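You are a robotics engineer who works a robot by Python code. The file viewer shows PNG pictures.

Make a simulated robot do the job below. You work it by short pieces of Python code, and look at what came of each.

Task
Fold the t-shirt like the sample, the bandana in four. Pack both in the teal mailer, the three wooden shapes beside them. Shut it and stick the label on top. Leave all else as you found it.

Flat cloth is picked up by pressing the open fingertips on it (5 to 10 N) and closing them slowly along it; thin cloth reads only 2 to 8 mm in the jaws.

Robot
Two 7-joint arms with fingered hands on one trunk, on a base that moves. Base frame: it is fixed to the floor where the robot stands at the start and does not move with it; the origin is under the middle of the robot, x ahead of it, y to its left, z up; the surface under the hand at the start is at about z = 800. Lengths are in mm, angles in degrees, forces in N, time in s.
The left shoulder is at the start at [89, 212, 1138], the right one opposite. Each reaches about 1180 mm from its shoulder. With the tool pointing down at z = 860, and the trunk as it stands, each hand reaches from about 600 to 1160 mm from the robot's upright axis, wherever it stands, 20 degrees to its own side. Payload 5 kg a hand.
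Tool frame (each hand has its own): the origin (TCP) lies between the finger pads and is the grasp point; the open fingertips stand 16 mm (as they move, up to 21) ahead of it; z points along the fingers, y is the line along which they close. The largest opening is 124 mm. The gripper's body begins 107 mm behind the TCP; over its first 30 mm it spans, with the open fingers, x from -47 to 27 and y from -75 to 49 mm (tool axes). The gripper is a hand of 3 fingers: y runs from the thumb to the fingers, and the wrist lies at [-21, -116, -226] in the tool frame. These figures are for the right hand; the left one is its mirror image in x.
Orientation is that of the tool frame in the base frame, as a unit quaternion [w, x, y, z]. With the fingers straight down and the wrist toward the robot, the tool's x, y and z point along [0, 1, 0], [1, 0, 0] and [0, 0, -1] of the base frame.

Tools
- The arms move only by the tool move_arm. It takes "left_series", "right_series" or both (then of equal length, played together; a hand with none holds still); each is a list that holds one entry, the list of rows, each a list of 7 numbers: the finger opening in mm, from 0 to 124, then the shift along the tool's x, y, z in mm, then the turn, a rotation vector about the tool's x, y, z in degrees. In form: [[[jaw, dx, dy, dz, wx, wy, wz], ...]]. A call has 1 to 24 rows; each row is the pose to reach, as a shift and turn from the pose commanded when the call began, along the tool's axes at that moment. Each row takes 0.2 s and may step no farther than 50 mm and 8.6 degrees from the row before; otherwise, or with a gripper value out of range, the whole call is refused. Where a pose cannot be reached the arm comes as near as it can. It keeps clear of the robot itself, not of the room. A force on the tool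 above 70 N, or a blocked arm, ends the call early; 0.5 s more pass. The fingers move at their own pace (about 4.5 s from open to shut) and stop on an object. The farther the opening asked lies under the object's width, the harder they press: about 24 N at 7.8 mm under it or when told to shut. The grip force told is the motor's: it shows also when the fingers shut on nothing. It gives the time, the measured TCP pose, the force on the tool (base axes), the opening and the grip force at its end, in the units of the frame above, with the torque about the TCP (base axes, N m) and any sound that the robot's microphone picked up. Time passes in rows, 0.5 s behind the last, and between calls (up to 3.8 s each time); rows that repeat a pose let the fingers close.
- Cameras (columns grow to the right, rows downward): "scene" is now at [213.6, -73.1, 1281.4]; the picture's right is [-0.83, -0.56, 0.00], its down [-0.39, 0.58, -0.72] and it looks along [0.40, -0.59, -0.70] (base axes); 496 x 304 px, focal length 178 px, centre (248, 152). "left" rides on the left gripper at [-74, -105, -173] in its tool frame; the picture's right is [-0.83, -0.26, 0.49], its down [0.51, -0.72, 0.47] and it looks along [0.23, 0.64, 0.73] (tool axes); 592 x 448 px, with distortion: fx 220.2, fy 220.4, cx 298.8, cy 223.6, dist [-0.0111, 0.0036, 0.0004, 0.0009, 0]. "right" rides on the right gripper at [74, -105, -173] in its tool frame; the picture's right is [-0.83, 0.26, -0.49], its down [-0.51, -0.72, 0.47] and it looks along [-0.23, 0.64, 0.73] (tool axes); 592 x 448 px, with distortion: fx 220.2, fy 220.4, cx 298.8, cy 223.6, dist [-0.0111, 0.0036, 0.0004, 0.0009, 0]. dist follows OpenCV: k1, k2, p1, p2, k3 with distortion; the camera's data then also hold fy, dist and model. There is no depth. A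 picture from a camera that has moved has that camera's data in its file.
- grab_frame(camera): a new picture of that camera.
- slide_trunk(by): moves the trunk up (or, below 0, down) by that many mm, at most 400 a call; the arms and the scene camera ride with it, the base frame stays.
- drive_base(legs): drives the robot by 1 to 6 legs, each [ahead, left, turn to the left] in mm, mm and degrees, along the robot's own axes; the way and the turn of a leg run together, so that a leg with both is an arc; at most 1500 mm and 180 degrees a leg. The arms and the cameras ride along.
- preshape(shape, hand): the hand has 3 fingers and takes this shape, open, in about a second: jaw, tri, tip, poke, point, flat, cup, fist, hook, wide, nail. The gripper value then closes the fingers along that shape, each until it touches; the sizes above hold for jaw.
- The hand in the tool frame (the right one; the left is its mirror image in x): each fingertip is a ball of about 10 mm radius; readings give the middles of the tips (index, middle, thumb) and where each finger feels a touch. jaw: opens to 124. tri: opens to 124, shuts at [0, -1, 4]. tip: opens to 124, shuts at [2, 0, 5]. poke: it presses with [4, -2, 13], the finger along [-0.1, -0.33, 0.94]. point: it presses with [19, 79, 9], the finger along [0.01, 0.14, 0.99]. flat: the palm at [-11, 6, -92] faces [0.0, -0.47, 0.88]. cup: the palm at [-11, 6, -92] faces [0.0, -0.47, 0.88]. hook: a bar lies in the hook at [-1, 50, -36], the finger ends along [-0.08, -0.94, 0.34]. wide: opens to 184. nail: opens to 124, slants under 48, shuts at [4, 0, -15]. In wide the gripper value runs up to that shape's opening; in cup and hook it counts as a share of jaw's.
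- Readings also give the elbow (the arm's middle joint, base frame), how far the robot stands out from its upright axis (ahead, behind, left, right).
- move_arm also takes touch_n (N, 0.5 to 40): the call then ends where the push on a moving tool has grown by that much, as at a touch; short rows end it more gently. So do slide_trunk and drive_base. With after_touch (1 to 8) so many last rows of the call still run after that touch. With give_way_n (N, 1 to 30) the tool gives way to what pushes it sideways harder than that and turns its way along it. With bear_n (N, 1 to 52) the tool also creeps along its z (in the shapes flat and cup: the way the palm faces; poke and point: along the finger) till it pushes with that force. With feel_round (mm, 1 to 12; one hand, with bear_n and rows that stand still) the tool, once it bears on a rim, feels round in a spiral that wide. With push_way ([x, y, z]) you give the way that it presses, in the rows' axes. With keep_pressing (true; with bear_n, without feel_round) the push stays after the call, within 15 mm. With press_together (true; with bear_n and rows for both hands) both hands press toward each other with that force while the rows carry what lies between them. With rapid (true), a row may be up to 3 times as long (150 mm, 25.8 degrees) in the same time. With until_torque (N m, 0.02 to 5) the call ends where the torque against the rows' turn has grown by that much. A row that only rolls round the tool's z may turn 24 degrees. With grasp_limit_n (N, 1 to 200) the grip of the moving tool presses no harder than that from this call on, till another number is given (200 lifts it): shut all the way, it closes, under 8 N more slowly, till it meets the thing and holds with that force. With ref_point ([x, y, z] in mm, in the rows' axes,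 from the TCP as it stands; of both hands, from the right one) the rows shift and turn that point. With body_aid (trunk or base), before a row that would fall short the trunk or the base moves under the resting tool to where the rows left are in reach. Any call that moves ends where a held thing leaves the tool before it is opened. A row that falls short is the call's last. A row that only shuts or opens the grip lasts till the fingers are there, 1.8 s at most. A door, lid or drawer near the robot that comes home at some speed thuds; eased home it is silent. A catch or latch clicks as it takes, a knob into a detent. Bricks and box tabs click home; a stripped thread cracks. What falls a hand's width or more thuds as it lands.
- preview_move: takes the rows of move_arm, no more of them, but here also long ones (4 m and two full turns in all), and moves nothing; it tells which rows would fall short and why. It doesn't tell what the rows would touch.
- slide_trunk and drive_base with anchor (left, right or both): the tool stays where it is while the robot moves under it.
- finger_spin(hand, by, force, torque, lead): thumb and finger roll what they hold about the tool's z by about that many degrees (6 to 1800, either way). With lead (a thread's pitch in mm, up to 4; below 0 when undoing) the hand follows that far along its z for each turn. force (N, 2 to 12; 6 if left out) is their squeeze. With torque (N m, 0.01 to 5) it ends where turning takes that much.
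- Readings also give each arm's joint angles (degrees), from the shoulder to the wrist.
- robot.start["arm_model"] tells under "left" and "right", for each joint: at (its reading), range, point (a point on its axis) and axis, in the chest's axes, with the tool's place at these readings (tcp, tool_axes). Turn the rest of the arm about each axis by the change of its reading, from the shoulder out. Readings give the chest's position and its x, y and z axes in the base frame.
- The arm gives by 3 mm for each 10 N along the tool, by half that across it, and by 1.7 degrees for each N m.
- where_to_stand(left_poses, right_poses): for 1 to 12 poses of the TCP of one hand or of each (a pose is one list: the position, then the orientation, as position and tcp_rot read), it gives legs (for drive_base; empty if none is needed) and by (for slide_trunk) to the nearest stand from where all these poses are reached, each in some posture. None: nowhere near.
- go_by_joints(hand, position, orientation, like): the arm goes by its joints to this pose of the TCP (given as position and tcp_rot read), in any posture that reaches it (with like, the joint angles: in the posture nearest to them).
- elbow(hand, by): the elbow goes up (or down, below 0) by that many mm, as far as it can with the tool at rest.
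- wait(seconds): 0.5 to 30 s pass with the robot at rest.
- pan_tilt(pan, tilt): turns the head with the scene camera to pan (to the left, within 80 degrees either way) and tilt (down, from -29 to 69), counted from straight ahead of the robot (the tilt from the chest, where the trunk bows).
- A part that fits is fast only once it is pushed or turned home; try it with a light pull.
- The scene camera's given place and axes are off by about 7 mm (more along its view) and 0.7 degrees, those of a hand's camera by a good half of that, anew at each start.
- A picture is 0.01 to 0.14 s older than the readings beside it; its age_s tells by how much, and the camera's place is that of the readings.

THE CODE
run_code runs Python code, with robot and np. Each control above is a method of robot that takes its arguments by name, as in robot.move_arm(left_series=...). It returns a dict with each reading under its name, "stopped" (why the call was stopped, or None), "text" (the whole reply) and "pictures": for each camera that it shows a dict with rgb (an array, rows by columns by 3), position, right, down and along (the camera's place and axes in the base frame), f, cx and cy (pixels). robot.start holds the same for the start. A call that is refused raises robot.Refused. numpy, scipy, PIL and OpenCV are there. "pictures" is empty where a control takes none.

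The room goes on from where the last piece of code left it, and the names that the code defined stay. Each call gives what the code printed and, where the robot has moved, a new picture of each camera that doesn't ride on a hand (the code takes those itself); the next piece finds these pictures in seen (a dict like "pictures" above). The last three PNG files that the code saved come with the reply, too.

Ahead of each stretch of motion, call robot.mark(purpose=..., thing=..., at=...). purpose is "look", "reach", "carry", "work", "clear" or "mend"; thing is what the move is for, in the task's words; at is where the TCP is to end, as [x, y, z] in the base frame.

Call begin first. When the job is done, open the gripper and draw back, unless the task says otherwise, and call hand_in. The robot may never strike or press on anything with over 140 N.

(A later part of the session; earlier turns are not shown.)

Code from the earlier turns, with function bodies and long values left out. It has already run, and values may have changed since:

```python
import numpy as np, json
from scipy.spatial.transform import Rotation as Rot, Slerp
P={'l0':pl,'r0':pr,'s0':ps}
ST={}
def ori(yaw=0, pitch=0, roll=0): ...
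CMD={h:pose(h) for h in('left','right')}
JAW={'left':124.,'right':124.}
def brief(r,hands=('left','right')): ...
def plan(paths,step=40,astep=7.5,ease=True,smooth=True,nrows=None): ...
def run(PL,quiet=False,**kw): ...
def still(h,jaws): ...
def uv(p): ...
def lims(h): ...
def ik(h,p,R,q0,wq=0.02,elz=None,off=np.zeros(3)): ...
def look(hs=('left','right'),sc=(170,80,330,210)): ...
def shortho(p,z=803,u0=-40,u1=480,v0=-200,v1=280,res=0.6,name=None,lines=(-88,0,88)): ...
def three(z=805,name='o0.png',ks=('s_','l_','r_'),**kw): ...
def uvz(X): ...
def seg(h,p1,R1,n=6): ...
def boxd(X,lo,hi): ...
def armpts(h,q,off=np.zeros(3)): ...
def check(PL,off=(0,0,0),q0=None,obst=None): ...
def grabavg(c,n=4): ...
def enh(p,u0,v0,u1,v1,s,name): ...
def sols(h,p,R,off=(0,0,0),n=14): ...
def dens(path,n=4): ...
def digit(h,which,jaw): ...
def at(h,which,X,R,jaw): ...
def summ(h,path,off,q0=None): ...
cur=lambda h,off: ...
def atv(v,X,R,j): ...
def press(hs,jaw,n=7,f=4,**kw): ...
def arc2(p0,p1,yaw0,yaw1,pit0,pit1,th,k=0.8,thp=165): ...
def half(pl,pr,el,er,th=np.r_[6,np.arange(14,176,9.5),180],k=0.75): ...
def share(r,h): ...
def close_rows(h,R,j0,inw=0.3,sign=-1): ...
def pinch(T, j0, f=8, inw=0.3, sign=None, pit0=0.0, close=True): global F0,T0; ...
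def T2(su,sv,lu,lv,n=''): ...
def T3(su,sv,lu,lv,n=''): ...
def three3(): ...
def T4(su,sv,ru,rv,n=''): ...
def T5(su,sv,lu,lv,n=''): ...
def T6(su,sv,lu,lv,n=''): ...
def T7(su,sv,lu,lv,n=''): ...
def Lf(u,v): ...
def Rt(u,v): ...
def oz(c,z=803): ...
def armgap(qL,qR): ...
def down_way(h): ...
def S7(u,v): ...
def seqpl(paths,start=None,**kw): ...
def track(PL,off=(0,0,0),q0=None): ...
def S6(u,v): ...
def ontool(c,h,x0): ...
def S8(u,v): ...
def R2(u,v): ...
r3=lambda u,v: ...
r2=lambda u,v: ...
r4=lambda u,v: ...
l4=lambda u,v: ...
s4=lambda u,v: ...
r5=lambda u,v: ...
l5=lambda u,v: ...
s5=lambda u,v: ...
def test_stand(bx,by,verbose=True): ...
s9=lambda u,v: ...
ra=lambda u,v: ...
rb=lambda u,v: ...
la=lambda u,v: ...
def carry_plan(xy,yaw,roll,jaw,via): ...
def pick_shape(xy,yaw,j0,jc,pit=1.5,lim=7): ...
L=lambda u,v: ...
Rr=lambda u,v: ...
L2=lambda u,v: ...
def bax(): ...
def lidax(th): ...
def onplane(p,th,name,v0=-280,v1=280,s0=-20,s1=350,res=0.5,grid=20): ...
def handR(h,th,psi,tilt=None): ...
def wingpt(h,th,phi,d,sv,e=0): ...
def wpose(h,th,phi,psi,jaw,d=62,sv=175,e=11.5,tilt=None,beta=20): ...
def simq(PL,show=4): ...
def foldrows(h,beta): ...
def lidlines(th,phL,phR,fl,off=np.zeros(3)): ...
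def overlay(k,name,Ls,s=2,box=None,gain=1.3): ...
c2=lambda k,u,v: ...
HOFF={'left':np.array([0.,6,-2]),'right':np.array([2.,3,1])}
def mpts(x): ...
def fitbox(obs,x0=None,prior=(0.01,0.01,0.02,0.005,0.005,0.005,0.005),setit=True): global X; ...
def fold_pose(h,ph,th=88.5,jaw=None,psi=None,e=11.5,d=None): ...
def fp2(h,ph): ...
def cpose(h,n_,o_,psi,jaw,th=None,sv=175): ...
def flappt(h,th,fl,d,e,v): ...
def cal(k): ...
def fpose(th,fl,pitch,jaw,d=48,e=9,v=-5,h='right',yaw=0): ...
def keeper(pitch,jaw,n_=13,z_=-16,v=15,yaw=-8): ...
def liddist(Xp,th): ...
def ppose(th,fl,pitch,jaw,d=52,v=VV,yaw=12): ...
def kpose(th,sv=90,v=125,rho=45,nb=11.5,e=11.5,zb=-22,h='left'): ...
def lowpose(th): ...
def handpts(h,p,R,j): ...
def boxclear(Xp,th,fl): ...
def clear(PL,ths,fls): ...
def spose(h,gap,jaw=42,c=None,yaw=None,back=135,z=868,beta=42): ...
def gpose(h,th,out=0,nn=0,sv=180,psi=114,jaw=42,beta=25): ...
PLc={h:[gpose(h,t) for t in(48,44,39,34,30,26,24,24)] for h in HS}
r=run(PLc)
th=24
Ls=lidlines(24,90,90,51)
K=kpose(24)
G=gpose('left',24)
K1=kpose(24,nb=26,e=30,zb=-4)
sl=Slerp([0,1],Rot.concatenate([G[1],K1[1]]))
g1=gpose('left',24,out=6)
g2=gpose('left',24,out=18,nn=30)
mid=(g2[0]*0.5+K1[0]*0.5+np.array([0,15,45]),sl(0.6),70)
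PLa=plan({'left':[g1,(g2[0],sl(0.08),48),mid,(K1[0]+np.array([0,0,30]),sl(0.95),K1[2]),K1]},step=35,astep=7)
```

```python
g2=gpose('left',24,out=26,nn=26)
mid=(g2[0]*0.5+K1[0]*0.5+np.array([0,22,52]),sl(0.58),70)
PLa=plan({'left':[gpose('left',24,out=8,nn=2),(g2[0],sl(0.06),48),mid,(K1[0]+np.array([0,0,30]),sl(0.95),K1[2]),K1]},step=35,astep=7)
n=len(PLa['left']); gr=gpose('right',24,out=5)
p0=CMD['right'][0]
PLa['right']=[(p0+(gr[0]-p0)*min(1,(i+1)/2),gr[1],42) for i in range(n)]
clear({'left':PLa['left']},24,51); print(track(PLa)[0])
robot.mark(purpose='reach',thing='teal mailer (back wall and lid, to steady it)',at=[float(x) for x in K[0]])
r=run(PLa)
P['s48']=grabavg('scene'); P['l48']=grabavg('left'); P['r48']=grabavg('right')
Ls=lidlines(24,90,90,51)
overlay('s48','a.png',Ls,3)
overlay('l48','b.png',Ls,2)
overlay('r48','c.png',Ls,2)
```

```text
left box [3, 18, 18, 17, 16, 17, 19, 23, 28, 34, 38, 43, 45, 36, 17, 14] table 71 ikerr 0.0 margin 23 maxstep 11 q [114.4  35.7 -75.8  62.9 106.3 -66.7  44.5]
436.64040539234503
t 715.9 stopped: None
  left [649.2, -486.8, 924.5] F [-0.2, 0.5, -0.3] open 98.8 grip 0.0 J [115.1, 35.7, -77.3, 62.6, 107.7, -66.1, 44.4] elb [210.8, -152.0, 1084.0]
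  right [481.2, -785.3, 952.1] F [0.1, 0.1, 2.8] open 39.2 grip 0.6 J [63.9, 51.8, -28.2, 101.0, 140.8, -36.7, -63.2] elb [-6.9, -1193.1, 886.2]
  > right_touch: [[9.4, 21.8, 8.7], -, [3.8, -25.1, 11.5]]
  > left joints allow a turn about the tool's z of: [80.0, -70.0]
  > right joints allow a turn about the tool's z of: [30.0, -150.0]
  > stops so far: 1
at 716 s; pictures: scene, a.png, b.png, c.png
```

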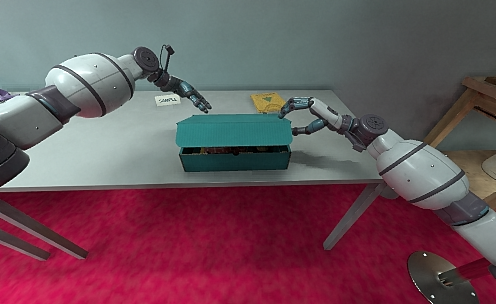

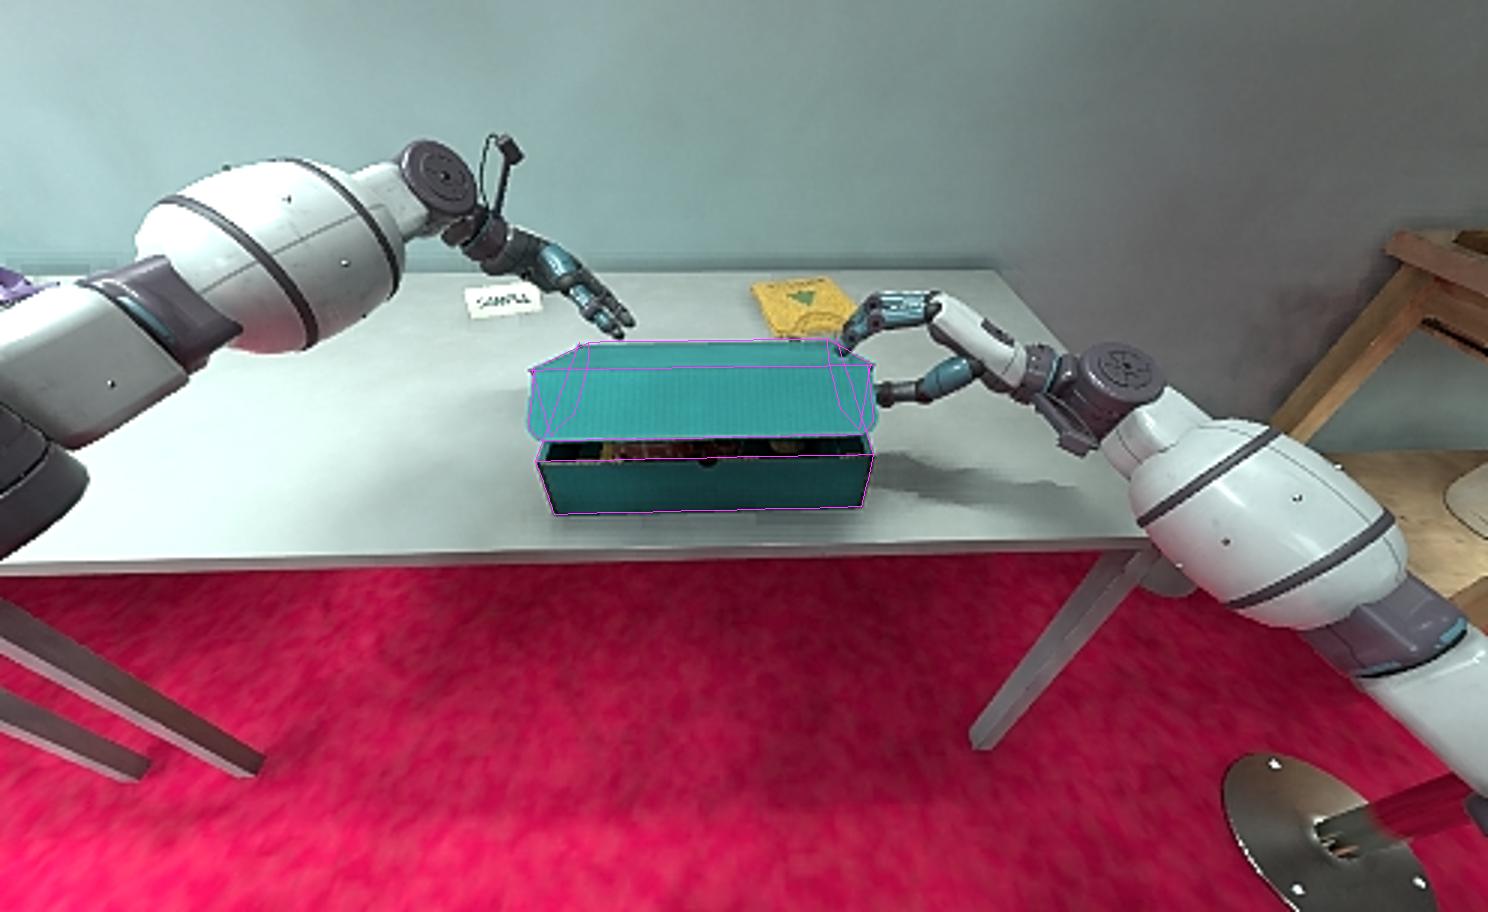

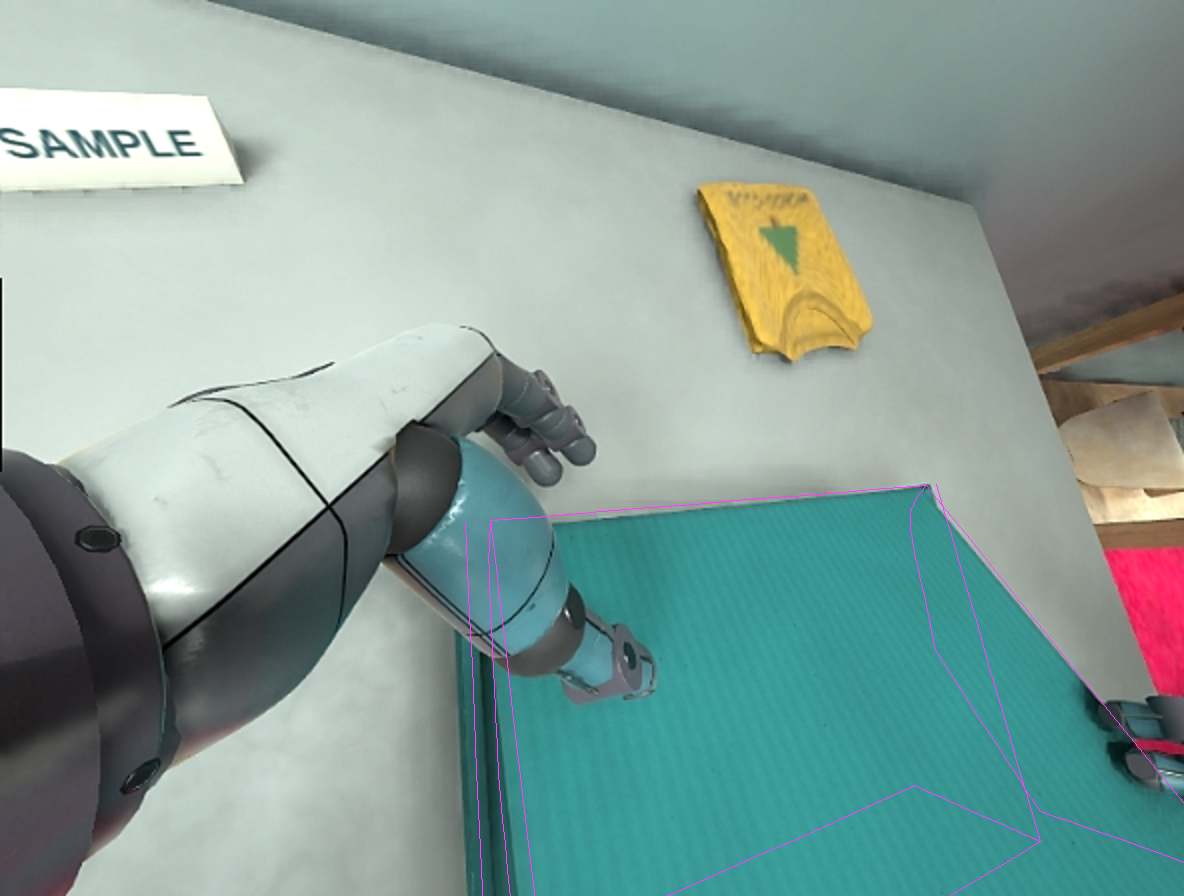

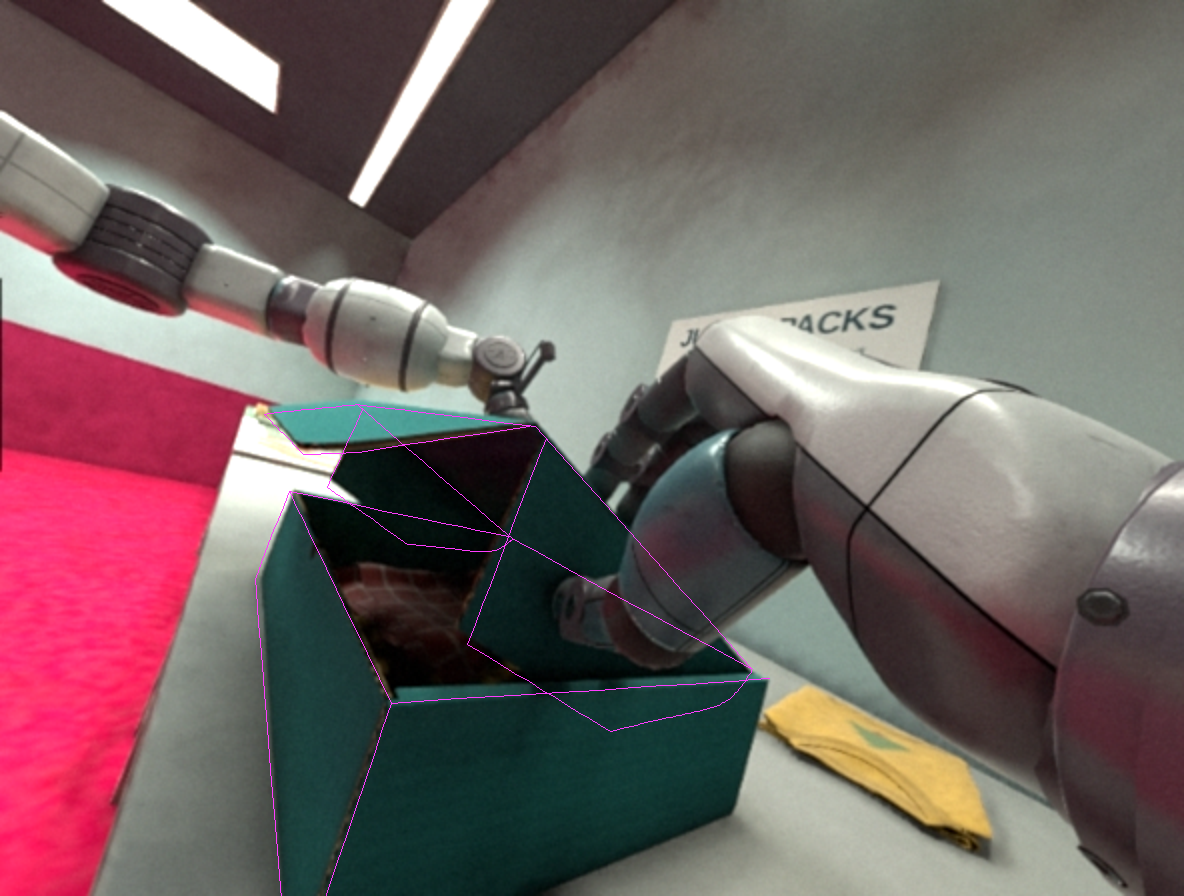

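```python
lo,hi=lims('right'); print(lo,hi)
q0=np.array(ST['right_joint angles'])
for v in (90,110):
  for yaw in (0,15,30,45):
    for pitch in (45,60,72):
        out=[]
        q=q0.copy()
        for th,fl in((24,45),(22,105),(14.5,105)):
            p,R,j=fpose(th,fl,pitch,50,d=45,e=8,v=v,yaw=yaw)
            for _ in range(3): q,e1,e2=ik('right',p,R,q)
            A_,ra_=armpts('right',q); H_,rh=handpts('right',p,R,j); Xs=np.r_[A_[:10],H_[3:6],H_[:1],H_[6:]]; rr=np.r_[ra_[:10],rh[3:6],rh[:1],rh[6:]]
            out.append((round(e1),round(np.min(np.minimum(q-lo,hi-q))),int(np.argmin(np.minimum(q-lo,hi-q)))+1,round((boxclear(Xs,th,fl)-rr[:,None]).min()),round((boxd(Xs,[335,-1240,0],[1140,460,800])-rr).min())))
        print(v,yaw,pitch,out,q)
```

```text
[ -66.  -23. -147.    2. -164. -115. -172.] [170. 147. 147. 144. 164. 115. 172.]
90 0 45 [(0, 13, 4, 24, 126), (0, 17, 4, 20, 83), (0, 18, 4, 16, 50)] [  53.3    4.8  -50.9  125.7  135.7   79.5 -135.5]
90 0 60 [(0, 15, 4, 28, 113), (0, 20, 4, 15, 70), (0, 22, 4, 20, 37)] [  41.4    1.9  -46.1  121.8  115.9   56.  -128.5]
90 0 72 [(0, 19, 2, 27, 102), (0, 21, 2, 2, 59), (0, 23, 2, 7, 26)] [  35.6   -0.3  -41.9  116.5   93.8   41.8 -111.3]
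90 15 45 [(0, 3, 5, 24, 126), (0, 5, 5, 16, 83), (0, 9, 5, 11, 50)] [  68.3   23.4  -61.2  130.2  155.4   76.2 -122. ]
90 15 60 [(0, 10, 4, 28, 113), (0, 16, 4, 15, 70), (0, 18, 4, 19, 37)] [  52.3   19.3  -52.9  126.2  133.    55.  -120.5]
90 15 72 [(0, 15, 4, 25, 102), (0, 21, 4, 2, 59), (0, 23, 4, 7, 26)] [  41.8   13.4  -44.8  120.6  109.7   36.8 -108.2]
90 30 45 [(0, 7, 4, 21, 126), (0, 12, 2, 10, 83), (0, 13, 4, 6, 50)] [ 36.5  -9.6 -19.7 130.9   7.4 -56.2 -13.2]
90 30 60 [(0, 9, 4, 28, 113), (0, 15, 4, 12, 70), (0, 17, 4, 13, 37)] [  61.2   32.3  -57.7  127.   143.3   43.5 -110.5]
90 30 72 [(0, 14, 4, 23, 102), (0, 21, 4, 1, 59), (0, 23, 4, 5, 26)] [ 46.8  23.7 -45.3 121.3 118.   25.7 -99.6]
90 45 45 [(0, 10, 4, 18, 126), (0, 15, 4, 4, 83), (0, 16, 4, -1, 50)] [ 45.    7.1 -20.4 127.7  31.  -54.4 -11.4]
90 45 60 [(0, 6, 5, 24, 113), (0, 12, 5, 7, 70), (0, 17, 5, 5, 37)] [  68.1   40.7  -60.5  123.9  147.4   25.5 -101. ]
90 45 72 [(0, 17, 4, 19, 102), (0, 24, 4, -2, 56), (0, 26, 4, 2, 26)] [ 47.6  26.8 -39.4 118.3 123.3   5.9 -94. ]
110 0 45 [(0, 15, 4, 24, 126), (0, 19, 4, 20, 83), (0, 20, 4, 16, 50)] [  52.4    1.6  -50.8  123.7  133.7   78.3 -136.6]
110 0 60 [(0, 17, 4, 28, 113), (0, 21, 2, 15, 70), (0, 22, 2, 20, 37)] [  41.1   -0.8  -46.5  119.9  114.    55.3 -128.7]
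110 0 72 [(0, 17, 2, 27, 102), (0, 19, 2, 2, 59), (0, 21, 2, 7, 26)] [  36.    -2.2  -42.9  114.7   92.1   42.1 -111. ]
110 15 45 [(0, 5, 5, 24, 126), (0, 7, 5, 16, 83), (0, 10, 5, 11, 50)] [  67.9   20.5  -61.4  128.6  154.2   76.7 -123.2]
110 15 60 [(0, 12, 4, 28, 113), (0, 18, 4, 15, 70), (0, 19, 4, 19, 37)] [  52.3   16.6  -53.4  124.7  131.9   55.  -121.6]
110 15 72 [(0, 17, 4, 25, 102), (0, 23, 4, 2, 59), (0, 25, 4, 7, 26)] [  42.2   11.1  -45.8  119.1  108.6   37.  -108.8]
110 30 45 [(0, 7, 2, 21, 126), (0, 10, 2, 10, 83), (0, 11, 2, 6, 50)] [ 36.4 -11.7 -21.2 129.7   5.  -55.5 -13.4]
110 30 60 [(0, 11, 4, 28, 113), (0, 16, 5, 12, 70), (0, 18, 4, 13, 37)] [  61.7   29.7  -58.6  125.8  143.    44.5 -111.8]
110 30 72 [(0, 15, 4, 23, 102), (0, 22, 4, 1, 59), (0, 24, 4, 5, 26)] [  47.7   21.7  -46.7  120.1  117.9   26.6 -100.9]
110 45 45 [(0, 11, 4, 18, 126), (0, 16, 4, 4, 83), (0, 17, 4, -1, 50)] [ 45.2   4.8 -21.8 126.9  28.5 -54.6 -11.4]
110 45 60 [(0, 6, 5, 24, 113), (0, 11, 5, 7, 70), (0, 16, 5, 5, 37)] [  69.1   38.3  -61.8  123.1  147.9   27.  -102.4]
110 45 72 [(0, 18, 4, 19, 102), (0, 24, 4, -2, 56), (0, 26, 4, 2, 26)] [ 49.1  25.6 -41.7 117.5 123.3   7.7 -94.9]
at 716 s; pictures: none, as the robot has not moved
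```

```python
FP=lambda th,fl,e=8,d=45: fpose(th,fl,58,50,d=d,e=e,v=105,yaw=8)
F0=FP(24,50,e=24); G=CMD['right']
print(F0[0],np.degrees((G[1].inv()*F0[1]).magnitude()))
sr=Slerp([0,1],Rot.concatenate([G[1],F0[1]]))
g1=gpose('right',24,out=14,nn=4); g2=gpose('right',24,out=34,nn=28)
for name,W in {'over':[g1,(g2[0],sr(0.05),50),(np.array([465,-800,1040.]),sr(0.25),50),(np.array([410,-670,1055.]),sr(0.62),50),(np.array([365,-560,1015.]),sr(0.92),50),F0],
               'side':[g1,(g2[0],sr(0.05),50),(np.array([410,-865,980.]),sr(0.4),56),(np.array([358,-790,965.]),sr(0.7),60),(np.array([350,-650,965.]),sr(0.9),56),F0]}.items():
    PLb=plan({'right':W},step=38,astep=7); print(name,len(PLb['right'])); clear(PLb,24.5,51); simq(PLb,3)
```

```text
[ 364.9 -501.   967.8] 59.81465338793116
over 14
right box [4, 16, 13, 15, 12, 19, 26, 33, 35, 32, 22, 10, 12, 10] table 82 ikerr 0.0 margin 0 maxstep 26 q [ 113.8   20.6 -103.9  132.   158.3  108.2  -84.8]
right max step [21.7  8.9 26.1  7.9 19.1 17.1 16.9]
    0 [ 63.9  51.8 -28.2 101.  140.8 -36.7 -63.2] [   -6.5 -1193.3   886.1]
    3 [ 67.2  61.5 -30.8 110.3 137.1 -21.6 -54. ] [  -28.7 -1239.8   950.9]
    6 [104.5  70.5 -77.3 131.1 162.6  23.8 -75.1] [   -4.9 -1267.2  1081.4]
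    9 [ 129.7   51.7 -107.5  141.6  164.    69.5  -73.6] [  132.9 -1181.5  1160.7]
    12 [ 117.    28.4 -102.2  137.6  161.1  102.2  -84.3] [  243.5 -1023.2  1079.4]
    14 [ 113.8   20.6 -103.9  132.   158.3  108.2  -84.8] [ 261.2 -962.7 1050.4]
side 16
right box [3, 26, 31, 36, 44, 35, 14, 7, 9, 11, 12, 13, 12, 12, 11, 10] table 83 ikerr 10.9 margin 0 maxstep 16 q [  66.2   14.9  -62.3  132.   136.3   80.5 -125.7]
right max step [10.7  8.2 10.5  8.   7.8 15.8 13.3]
    0 [ 63.9  51.8 -28.2 101.  140.8 -36.7 -63.2] [   -6.5 -1193.3   886.1]
    3 [ 55.5  61.6 -21.7 110.2 140.9 -23.5 -61.9] [  -69.1 -1242.4   927.4]
    6 [ 35.2  76.  -15.9 133.4 143.2  14.1 -67.7] [ -151.2 -1290.3  1013.3]
    9 [  53.8   59.1  -40.4  144.   156.1   47.7 -101.8] [  -72.3 -1226.7   897.4]
    12 [  61.7   35.5  -53.9  143.4  147.5   70.8 -118.9] [   19.8 -1081.9   788.6]
    15 [  65.7   17.2  -61.5  133.9  137.6   79.6 -125.3] [  71.1 -939.1  751. ]
    16 [  66.2   14.9  -62.3  132.   136.3   80.5 -125.7] [  76.6 -919.3  749.6]
at 716 s; pictures: none, as the robot has not moved
```

```python
def evalpath(h,W,th,fl,step=38,astep=7):
    PL=plan({h:W},step=step,astep=astep); q=np.array(ST[h+'_joint angles']); lo,hi=lims(h); ms=[];cl=[];er=0;st=0;tb=999
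    for p,R,j in PL[h]:
        q2,e1,e2=ik(h,np.array(p),R,q); st=max(st,np.abs(q2-q).max()); q=q2; er=max(er,e1); ms.append(np.minimum(q-lo,hi-q))
        A_,ra_=armpts(h,q); H_,rh=handpts(h,np.array(p),R,j); Xs=np.r_[A_[:10],H_]; rr=np.r_[ra_[:10],rh]
        cl.append((boxclear(Xs,th,fl)-rr[:,None]).min()); tb=min(tb,(boxd(Xs,[335,-1240,0],[1140,460,800])-rr).min())
    ms=np.array(ms); return len(cl),round(er,1),ms.min(0).round(),round(min(cl[1:])),round(tb),round(st),q.round()
for pitch,yaw in((62,10),(68,10),(68,22),(64,0)):
    F0=fpose(24,50,pitch,50,d=45,e=24,v=105,yaw=yaw)
    for y1,y2,pm in((60,45,70),(60,45,80),(70,60,75),(45,30,80)):
        W=[g1,(g2[0],G[1],50),(np.array([440,-850,992.]),ori(y1+10,pm-6,-8),60),(np.array([372,-760,972.]),ori(y1,pm,0),66),(np.array([358,-630,967.]),ori(y2,pm,0),60),F0]
        print(pitch,yaw,y1,y2,pm,evalpath('right',W,24.5,51))
```

```text
62 10 60 45 70 (17, np.float64(0.0), array([106.,  38.,  87.,   7.,  18.,  43.,  47.]), 10, 81, 14, array([  61.,   15.,  -60.,  132.,  132.,   72., -125.]))
62 10 60 45 80 (18, np.float64(0.0), array([102.,  32.,  96.,   9.,  15.,  52.,  38.]), 10, 56, 15, array([  52.,    9.,  -51.,  132.,  131.,   63., -134.]))
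62 10 70 60 75 (20, np.float64(0.0), array([105.,  38.,  88.,   9.,  13.,  44.,  46.]), 10, 60, 15, array([  61.,   15.,  -59.,  132.,  132.,   71., -126.]))
62 10 45 30 80 (17, np.float64(0.0), array([97., 29., 98.,  8., 21., 56., 34.]), 10, 81, 14, array([  48.,    6.,  -49.,  132.,  131.,   59., -138.]))
68 10 60 45 70 (17, np.float64(0.0), array([106.,  38.,  89.,   8.,  18.,  51.,  50.]), 10, 81, 13, array([  57.,   15.,  -58.,  129.,  124.,   64., -122.]))
68 10 60 45 80 (18, np.float64(0.0), array([102.,  30.,  98.,  10.,  15.,  62.,  42.]), 10, 55, 14, array([  47.,    7.,  -49.,  129.,  123.,   53., -130.]))
68 10 70 60 75 (19, np.float64(0.0), array([106.,  36.,  91.,  11.,  13.,  54.,  48.]), 9, 61, 14, array([  54.,   13.,  -56.,  129.,  123.,   61., -124.]))
68 10 45 30 80 (17, np.float64(0.0), array([ 97.,  28., 100.,   9.,  21.,  65.,  39.]), 10, 81, 13, array([  44.,    5.,  -47.,  129.,  123.,   50., -133.]))
68 22 60 45 70 (15, np.float64(0.0), array([106.,  46.,  90.,   9.,  18.,  61.,  55.]), 9, 81, 14, array([  60.,   23.,  -57.,  132.,  134.,   54., -117.]))
68 22 60 45 80 (16, np.float64(0.0), array([102.,  41.,  98.,  11.,  15.,  68.,  46.]), 9, 57, 15, array([  52.,   18.,  -49.,  132.,  136.,   47., -126.]))
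68 22 70 60 75 (18, np.float64(0.0), array([105.,  46.,  91.,  11.,  13.,  61.,  54.]), 9, 60, 15, array([  58.,   23.,  -56.,  132.,  134.,   53., -118.]))
68 22 45 30 80 (16, np.float64(0.0), array([ 97.,  39., 100.,  10.,  21.,  70.,  43.]), 9, 81, 12, array([  50.,   16.,  -47.,  132.,  137.,   45., -129.]))
64 0 60 45 70 (18, np.float64(0.0), array([106.,  31.,  87.,   7.,  18.,  39.,  45.]), 11, 81, 14, array([  58.,    8.,  -60.,  127.,  120.,   76., -127.]))
64 0 60 45 80 (19, np.float64(0.0), array([102.,  23.,  96.,  10.,  15.,  53.,  37.]), 11, 58, 14, array([  46.,   -0.,  -51.,  127.,  116.,   62., -135.]))
64 0 70 60 75 (21, np.float64(0.0), array([105.,  30.,  89.,   9.,  13.,  42.,  43.]), 9, 60, 14, array([  56.,    7.,  -58.,  127.,  119.,   73., -129.]))
64 0 45 30 80 (18, np.float64(0.0), array([97., 20., 99.,  9., 21., 57., 35.]), 11, 81, 13, array([  43.,   -3.,  -48.,  127.,  115.,   58., -137.]))
at 716 s; pictures: none, as the robot has not moved
```

```python
K=kpose(23.5); Km=kpose(23.5,nb=16,e=17,zb=-18)
PLk=plan({'left':[Km,K]},step=9,astep=3)
print(len(PLk['left']),K[0],K[2])
r=run(PLk,touch_n=7)
print([ln for ln in r['text'].split('\n') if 'touch' in ln or 'force' in ln])
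P['s49']=grabavg('scene'); P['l49']=grabavg('left'); P['r49']=grabavg('right')
Ls=lidlines(23.5,90,90,51)
overlay('l49','b.png',Ls,2)
overlay('r49','c.png',Ls,2)
```

```text
4 [ 636.9 -486.5  906.7] 91.91165683622663
t 717.3 stopped: None
  left [638.3, -486.7, 907.3] F [0.6, 0.3, 0.3] open 93.2 grip 0.1 J [114.4, 36.6, -78.4, 64.2, 108.0, -65.6, 45.7] elb [207.0, -145.9, 1078.9]
  > left_touch: [-, -, [6.8, -61.4, 15.3]]
  > right_touch: [[9.5, 21.9, 8.7], -, [5.2, -25.1, 11.7]]
  > left joints allow a turn about the tool's z of: [80.0, -80.0]
  > stops so far: 1
['left_wrist_force: [0.6, 0.3, 0.3]', 'left_grip_force: 0.1', 'left_touch: [-, -, [6.8, -61.4, 15.3]]', 'right_wrist_force: [0.0, 0.2, 2.6]', 'right_grip_force: 0.7', 'right_touch: [[9.5, 21.9, 8.7], -, [5.2, -25.1, 11.7]]']
at 717 s; pictures: scene, b.png, c.png
```

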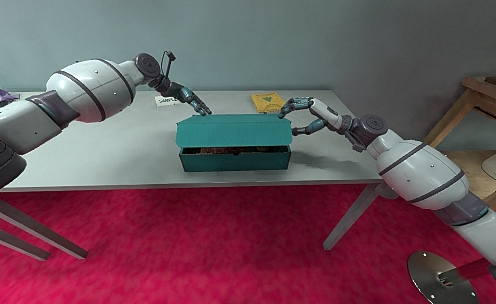

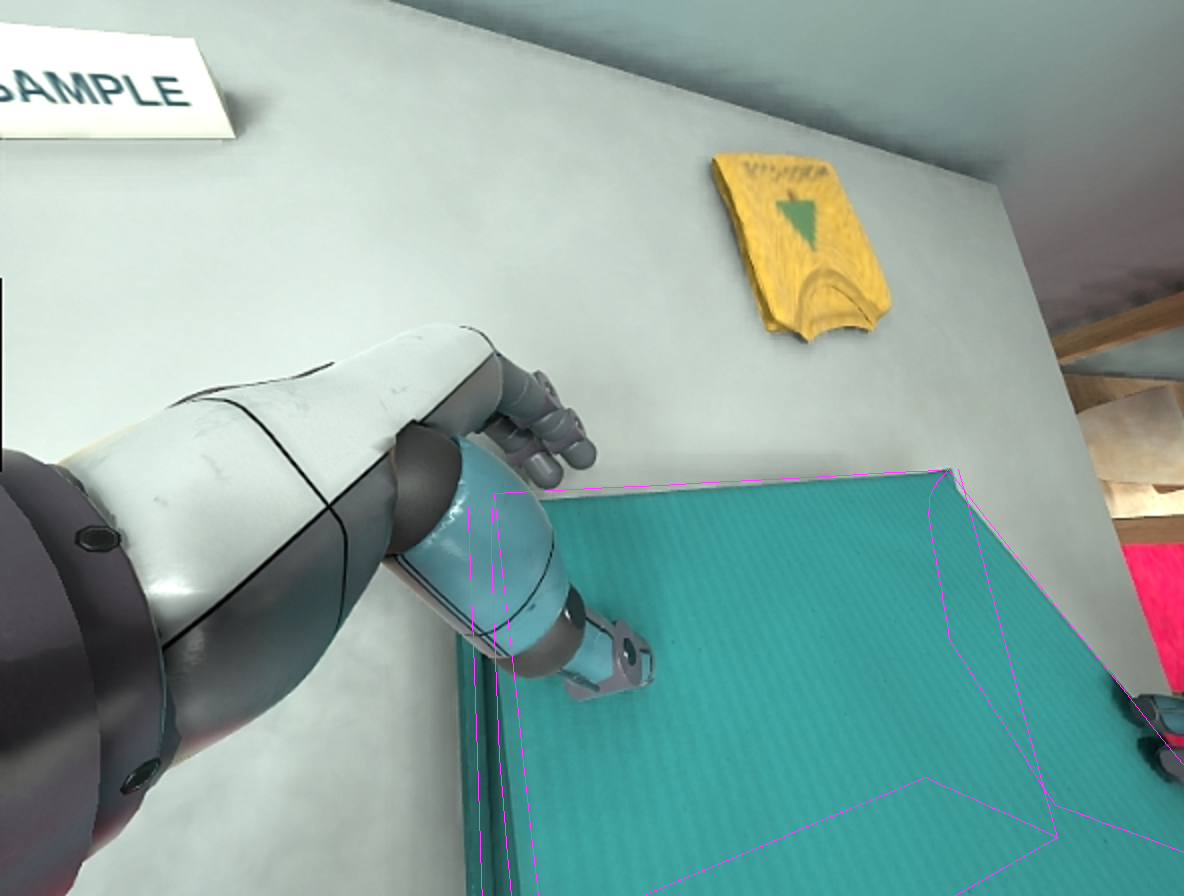

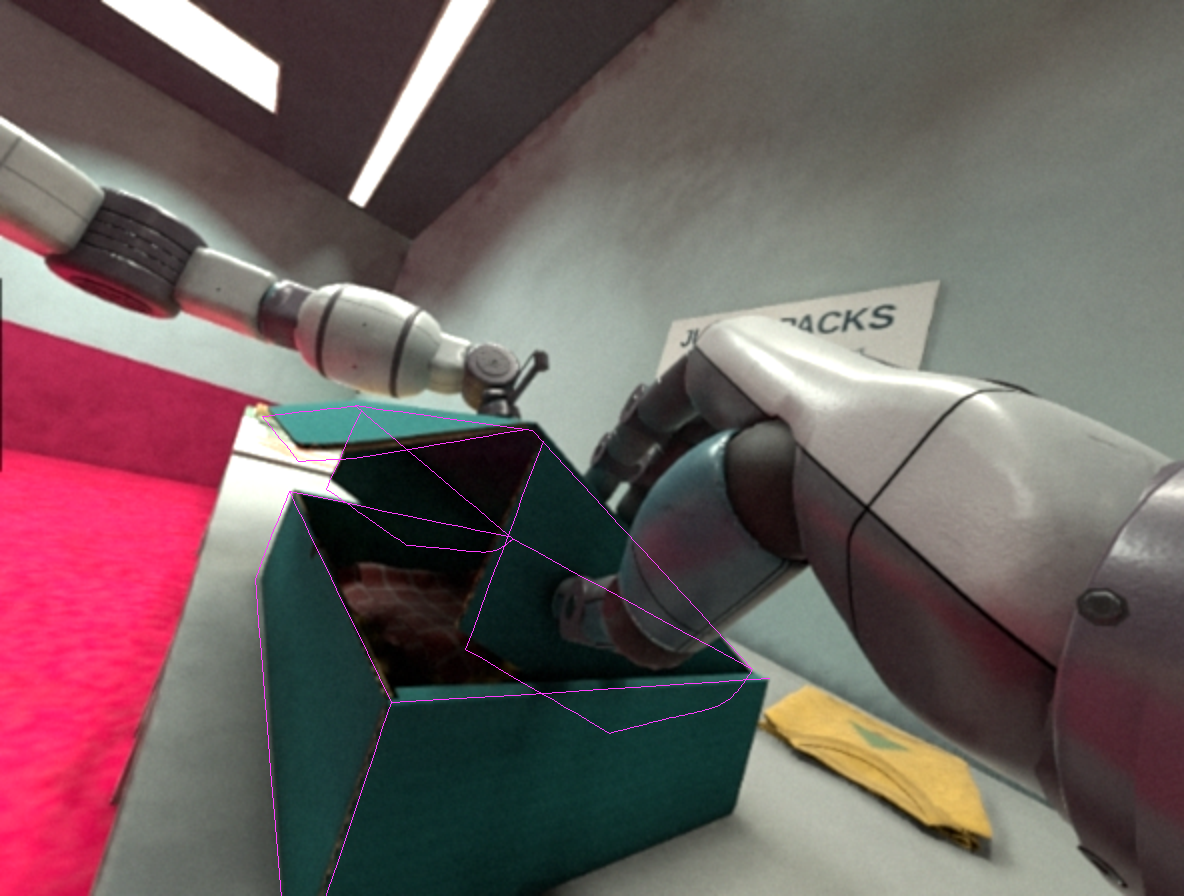

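```python
FP=lambda th,fl,e=8,d=45,jaw=54: fpose(th,fl,62,jaw,d=d,e=e,v=105,yaw=10)
F0=FP(24,50,e=30,jaw=66)
K2=kpose(22.3,nb=8.5)
W=[g1,(g2[0],G[1],50),(np.array([440,-852,996.]),ori(62,70,-8),66),(np.array([372,-762,978.]),ori(52,75,0),74),(np.array([356,-632,974.]),ori(36,75,0),72),F0]
print(evalpath('right',W,24.5,50),evalpath('right',W,27,50),evalpath('right',W,21,50))
PLb=plan({'right':W},step=38,astep=7); n=len(PLb['right'])
p0,R0=CMD['left']; sk=Slerp([0,1],Rot.concatenate([R0,K2[1]]))
PLb['left']=[(p0+(K2[0]-p0)*min(1,(i+1)/2),sk(min(1,(i+1)/2)),JAW['left']) for i in range(n)]
print(K2[0],K2[2],JAW['left'],track(PLb)[0]); clear({'right':PLb['right']},24.5,50)
```

```text
(17, np.float64(0.0), array([101.,  34.,  93.,   7.,  20.,  50.,  40.]), 15, 81, 13, array([  54.,   11.,  -54.,  132.,  131.,   65., -132.])) (17, np.float64(0.0), array([101.,  34.,  93.,   7.,  20.,  50.,  40.]), 6, 81, 13, array([  54.,   11.,  -54.,  132.,  131.,   65., -132.])) (17, np.float64(0.0), array([101.,  34.,  93.,   7.,  20.,  50.,  40.]), 0, 81, 13, array([  54.,   11.,  -54.,  132.,  131.,   65., -132.]))
[ 634.9 -486.4  905.9] 89.2725248997849 91.91165683622663 170.99308794514974
right box [3, 24, 39, 45, 45, 32, 24, 18, 18, 20, 22, 24, 26, 25, 21, 17, 15] table 81 ikerr 0.0 margin 7 maxstep 13 q [  53.8   10.8  -54.   132.1  130.8   65.5 -131.7]
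at 717 s; pictures: none, as the robot has not moved
```

```python
PLb['left']=[(p,R,K2[2]-0.5) for p,R,j in PLb['left']]
robot.mark(purpose='reach',thing='teal mailer (front flap)',at=[float(x) for x in F0[0]])
r=run(PLb)
P['s50']=grabavg('scene'); P['l50']=grabavg('left'); P['r50']=grabavg('right')
Ls=lidlines(23.5,90,90,50)
overlay('s50','a.png',Ls,3)
overlay('l50','b.png',Ls,2)
overlay('r50','c.png',Ls,2)
```

```text
t 721.2 stopped: None
  right [362.6, -498.4, 966.3] F [0.2, -1.0, 1.5] open 66.9 grip 0.1 J [59.0, 13.1, -58.1, 131.6, 131.3, 70.7, -127.8] elb [29.0, -907.1, 717.9]
  left [636.0, -486.6, 906.6] F [0.3, 0.1, 2.0] open 85.4 grip 0.1 J [114.3, 36.8, -78.5, 64.7, 107.9, -65.6, 46.0] elb [206.1, -145.0, 1079.2]
  > left_touch: [-, -, [8.0, -59.4, 14.6]]
  > left joints allow a turn about the tool's z of: [80.0, -80.0]
  > right joints allow a turn about the tool's z of: [110.0, -40.0]
  > stops so far: 1
at 721 s; pictures: scene, a.png, b.png, c.png
```

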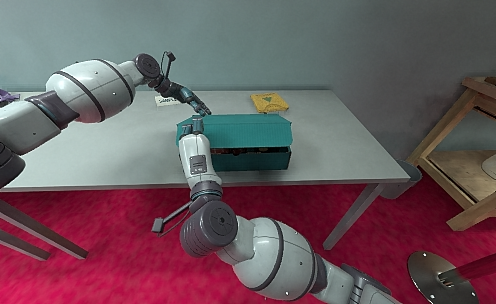

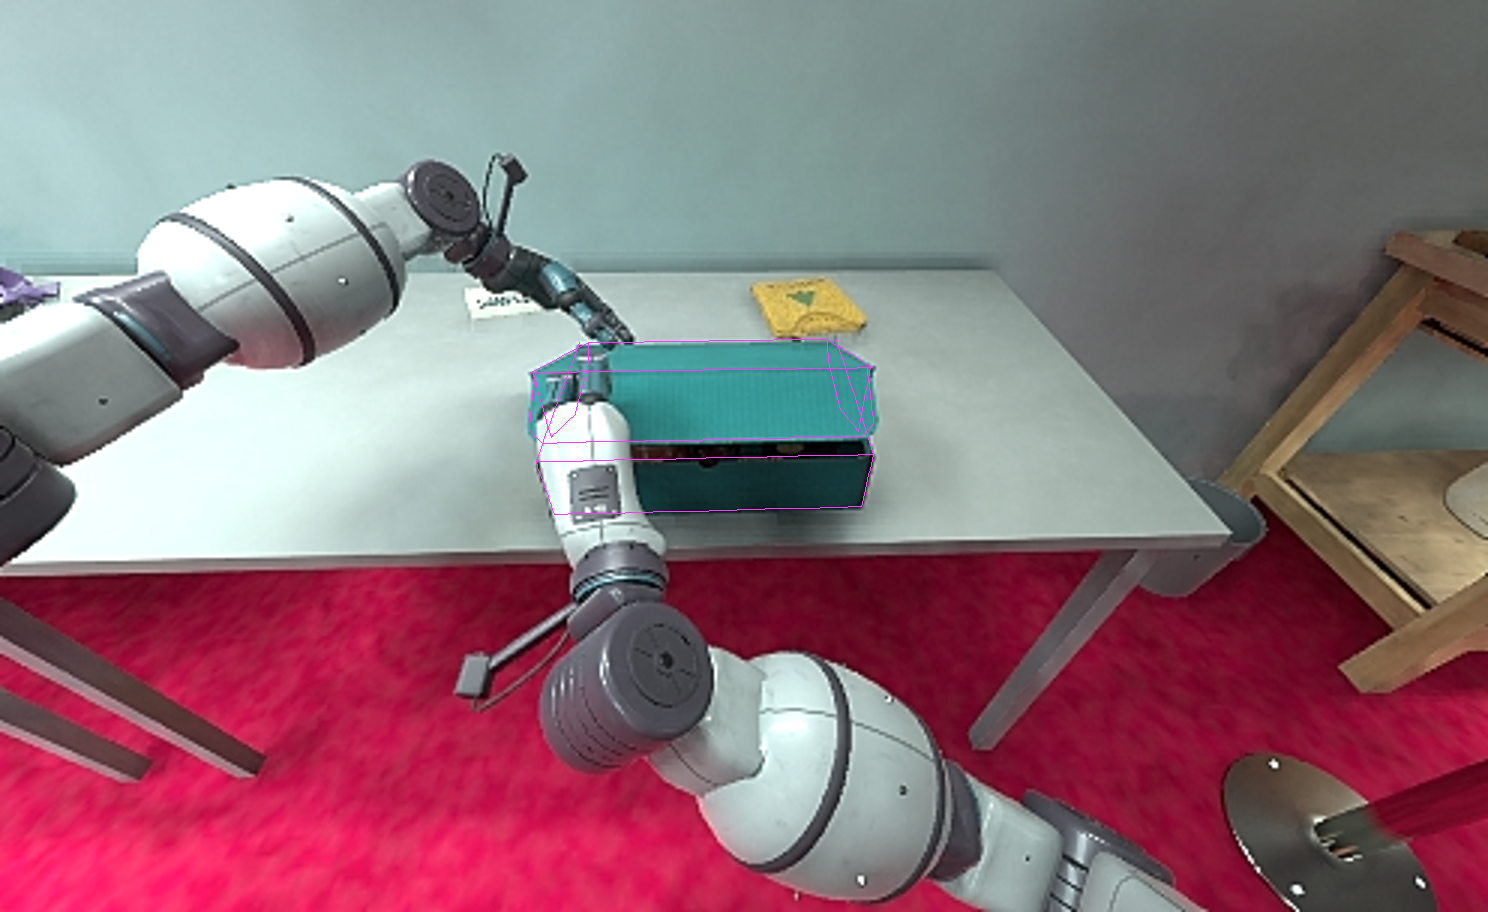

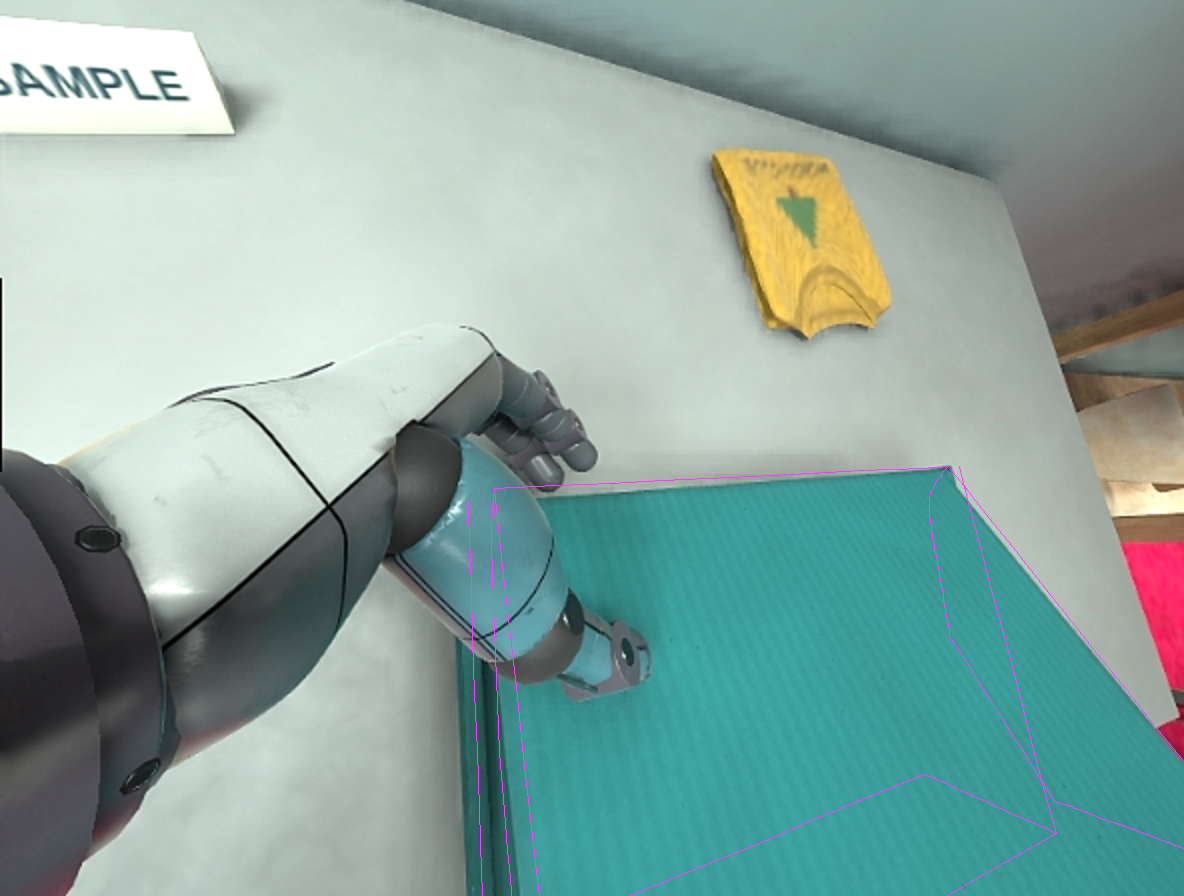

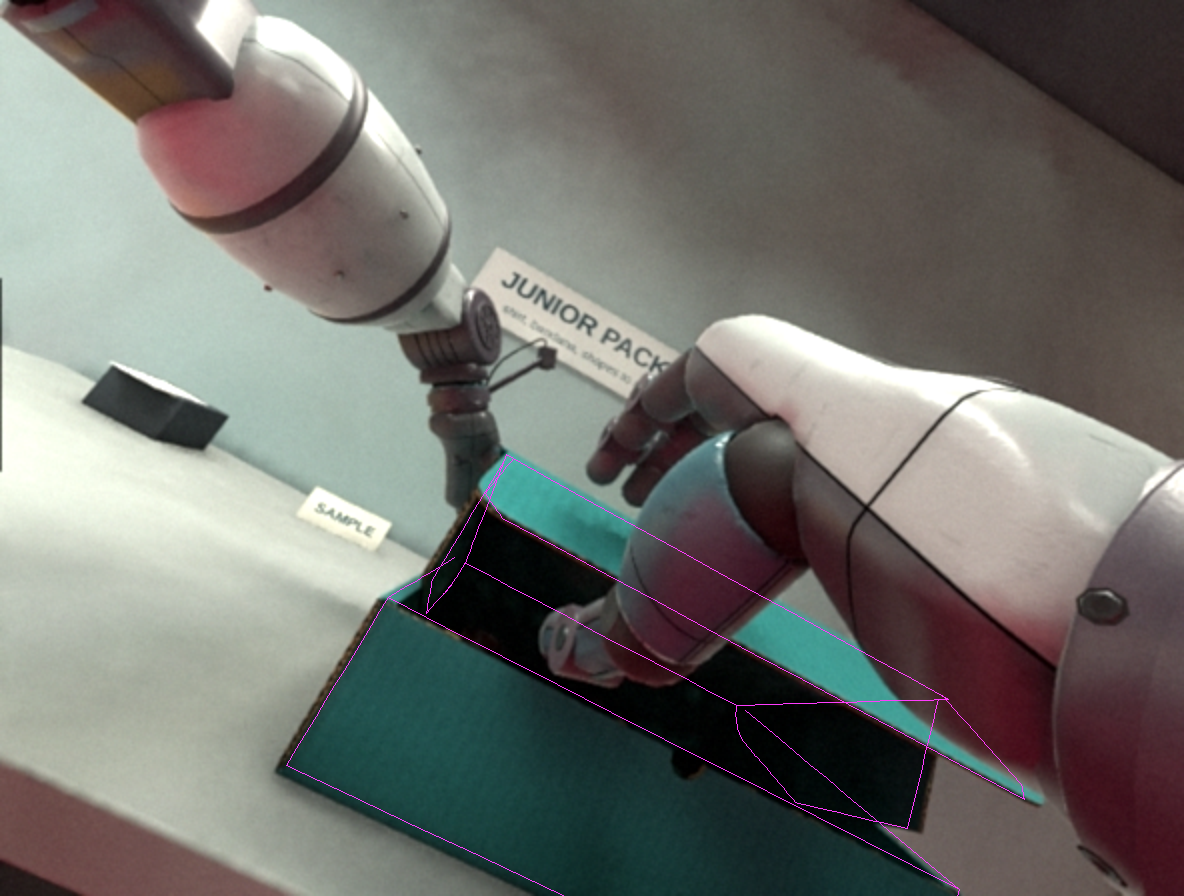

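```python
W=[FP(24,50,e=13,d=57,jaw=58)]+[FP(24-1.0*t,50+54*t,e=11.5-3.0*t,d=57-11.5*t,jaw=56-4*t) for t in np.linspace(0.15,1,7)]
PLc=plan({'right':W},step=9,astep=5); n=len(PLc['right']); print(n,W[-1][0])
fls=np.interp(np.arange(n),[0,2,n-1],[50,50,104])
clear(PLc,23.5,fls)
robot.mark(purpose='work',thing='teal mailer (fold the front flap in)',at=[float(x) for x in W[-1][0]])
r=run(PLc,touch_n=14); brief(r,('left',))
P['s51']=grabavg('scene'); P['l51']=grabavg('left'); P['r51']=grabavg('right')
Ls=lidlines(23,90,90,102)
overlay('s51','a.png',Ls,6,box=(160,90,320,190))
overlay('l51','b.png',Ls,2)
overlay('r51','c.png',Ls,2)
```

```text
9 [ 400.  -502.7  915.9]
right box [14, 5, -4, -5, -7, -8, -9, -10, -7] table 70 ikerr 0.0 margin 12 maxstep 1 q [  57.9   16.1  -57.4  125.2  129.1   64.2 -120. ]
t 724.8 stopped: stopped in row 9 (right hand): the force on the tool changed by as much as was asked; the commanded pose now lies on the row's line, as far along as the tool got
  right [392.8, -500.1, 920.5] F [-8.1, -2.3, 4.0] open 51.8 grip 6.1 J [57.4, 15.3, -58.0, 125.7, 127.2, 65.0, -120.5] elb [16.0, -924.0, 714.9]
  > left_touch: [-, [18.1, 49.5, 7.8], -]
  > right_touch: [-, [-22.0, 33.0, 14.4], [-0.2, -31.8, -10.5]]
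  > right joints allow a turn about the tool's z of: [120.0, -50.0]
  > stops so far: 1
  > stopped in row 9 (right hand): the force on the tool changed by as much as was asked; the commanded pose now lies on the row's line, as far along as the tool got
t 724.8 stopped: stopped in row 9 (right hand): the force on the tool changed by as much as was asked; the commanded pose now lies on the row's line, as far along as the tool got
  left [640.9, -484.3, 906.7] F [8.7, 1.3, -3.1] open 90.2 grip 0.0 J [114.1, 37.0, -78.2, 64.8, 107.3, -64.4, 45.3] elb [204.9, -143.2, 1078.2]
  > left_touch: [-, [18.1, 49.5, 7.8], -]
  > right_touch: [-, [-22.0, 33.0, 14.4], [-0.2, -31.8, -10.5]]
  > right joints allow a turn about the tool's z of: [120.0, -50.0]
  > stops so far: 1
  > stopped in row 9 (right hand): the force on the tool changed by as much as was asked; the commanded pose now lies on the row's line, as far along as the tool got
at 725 s; pictures: scene, a.png, b.png, c.png
```

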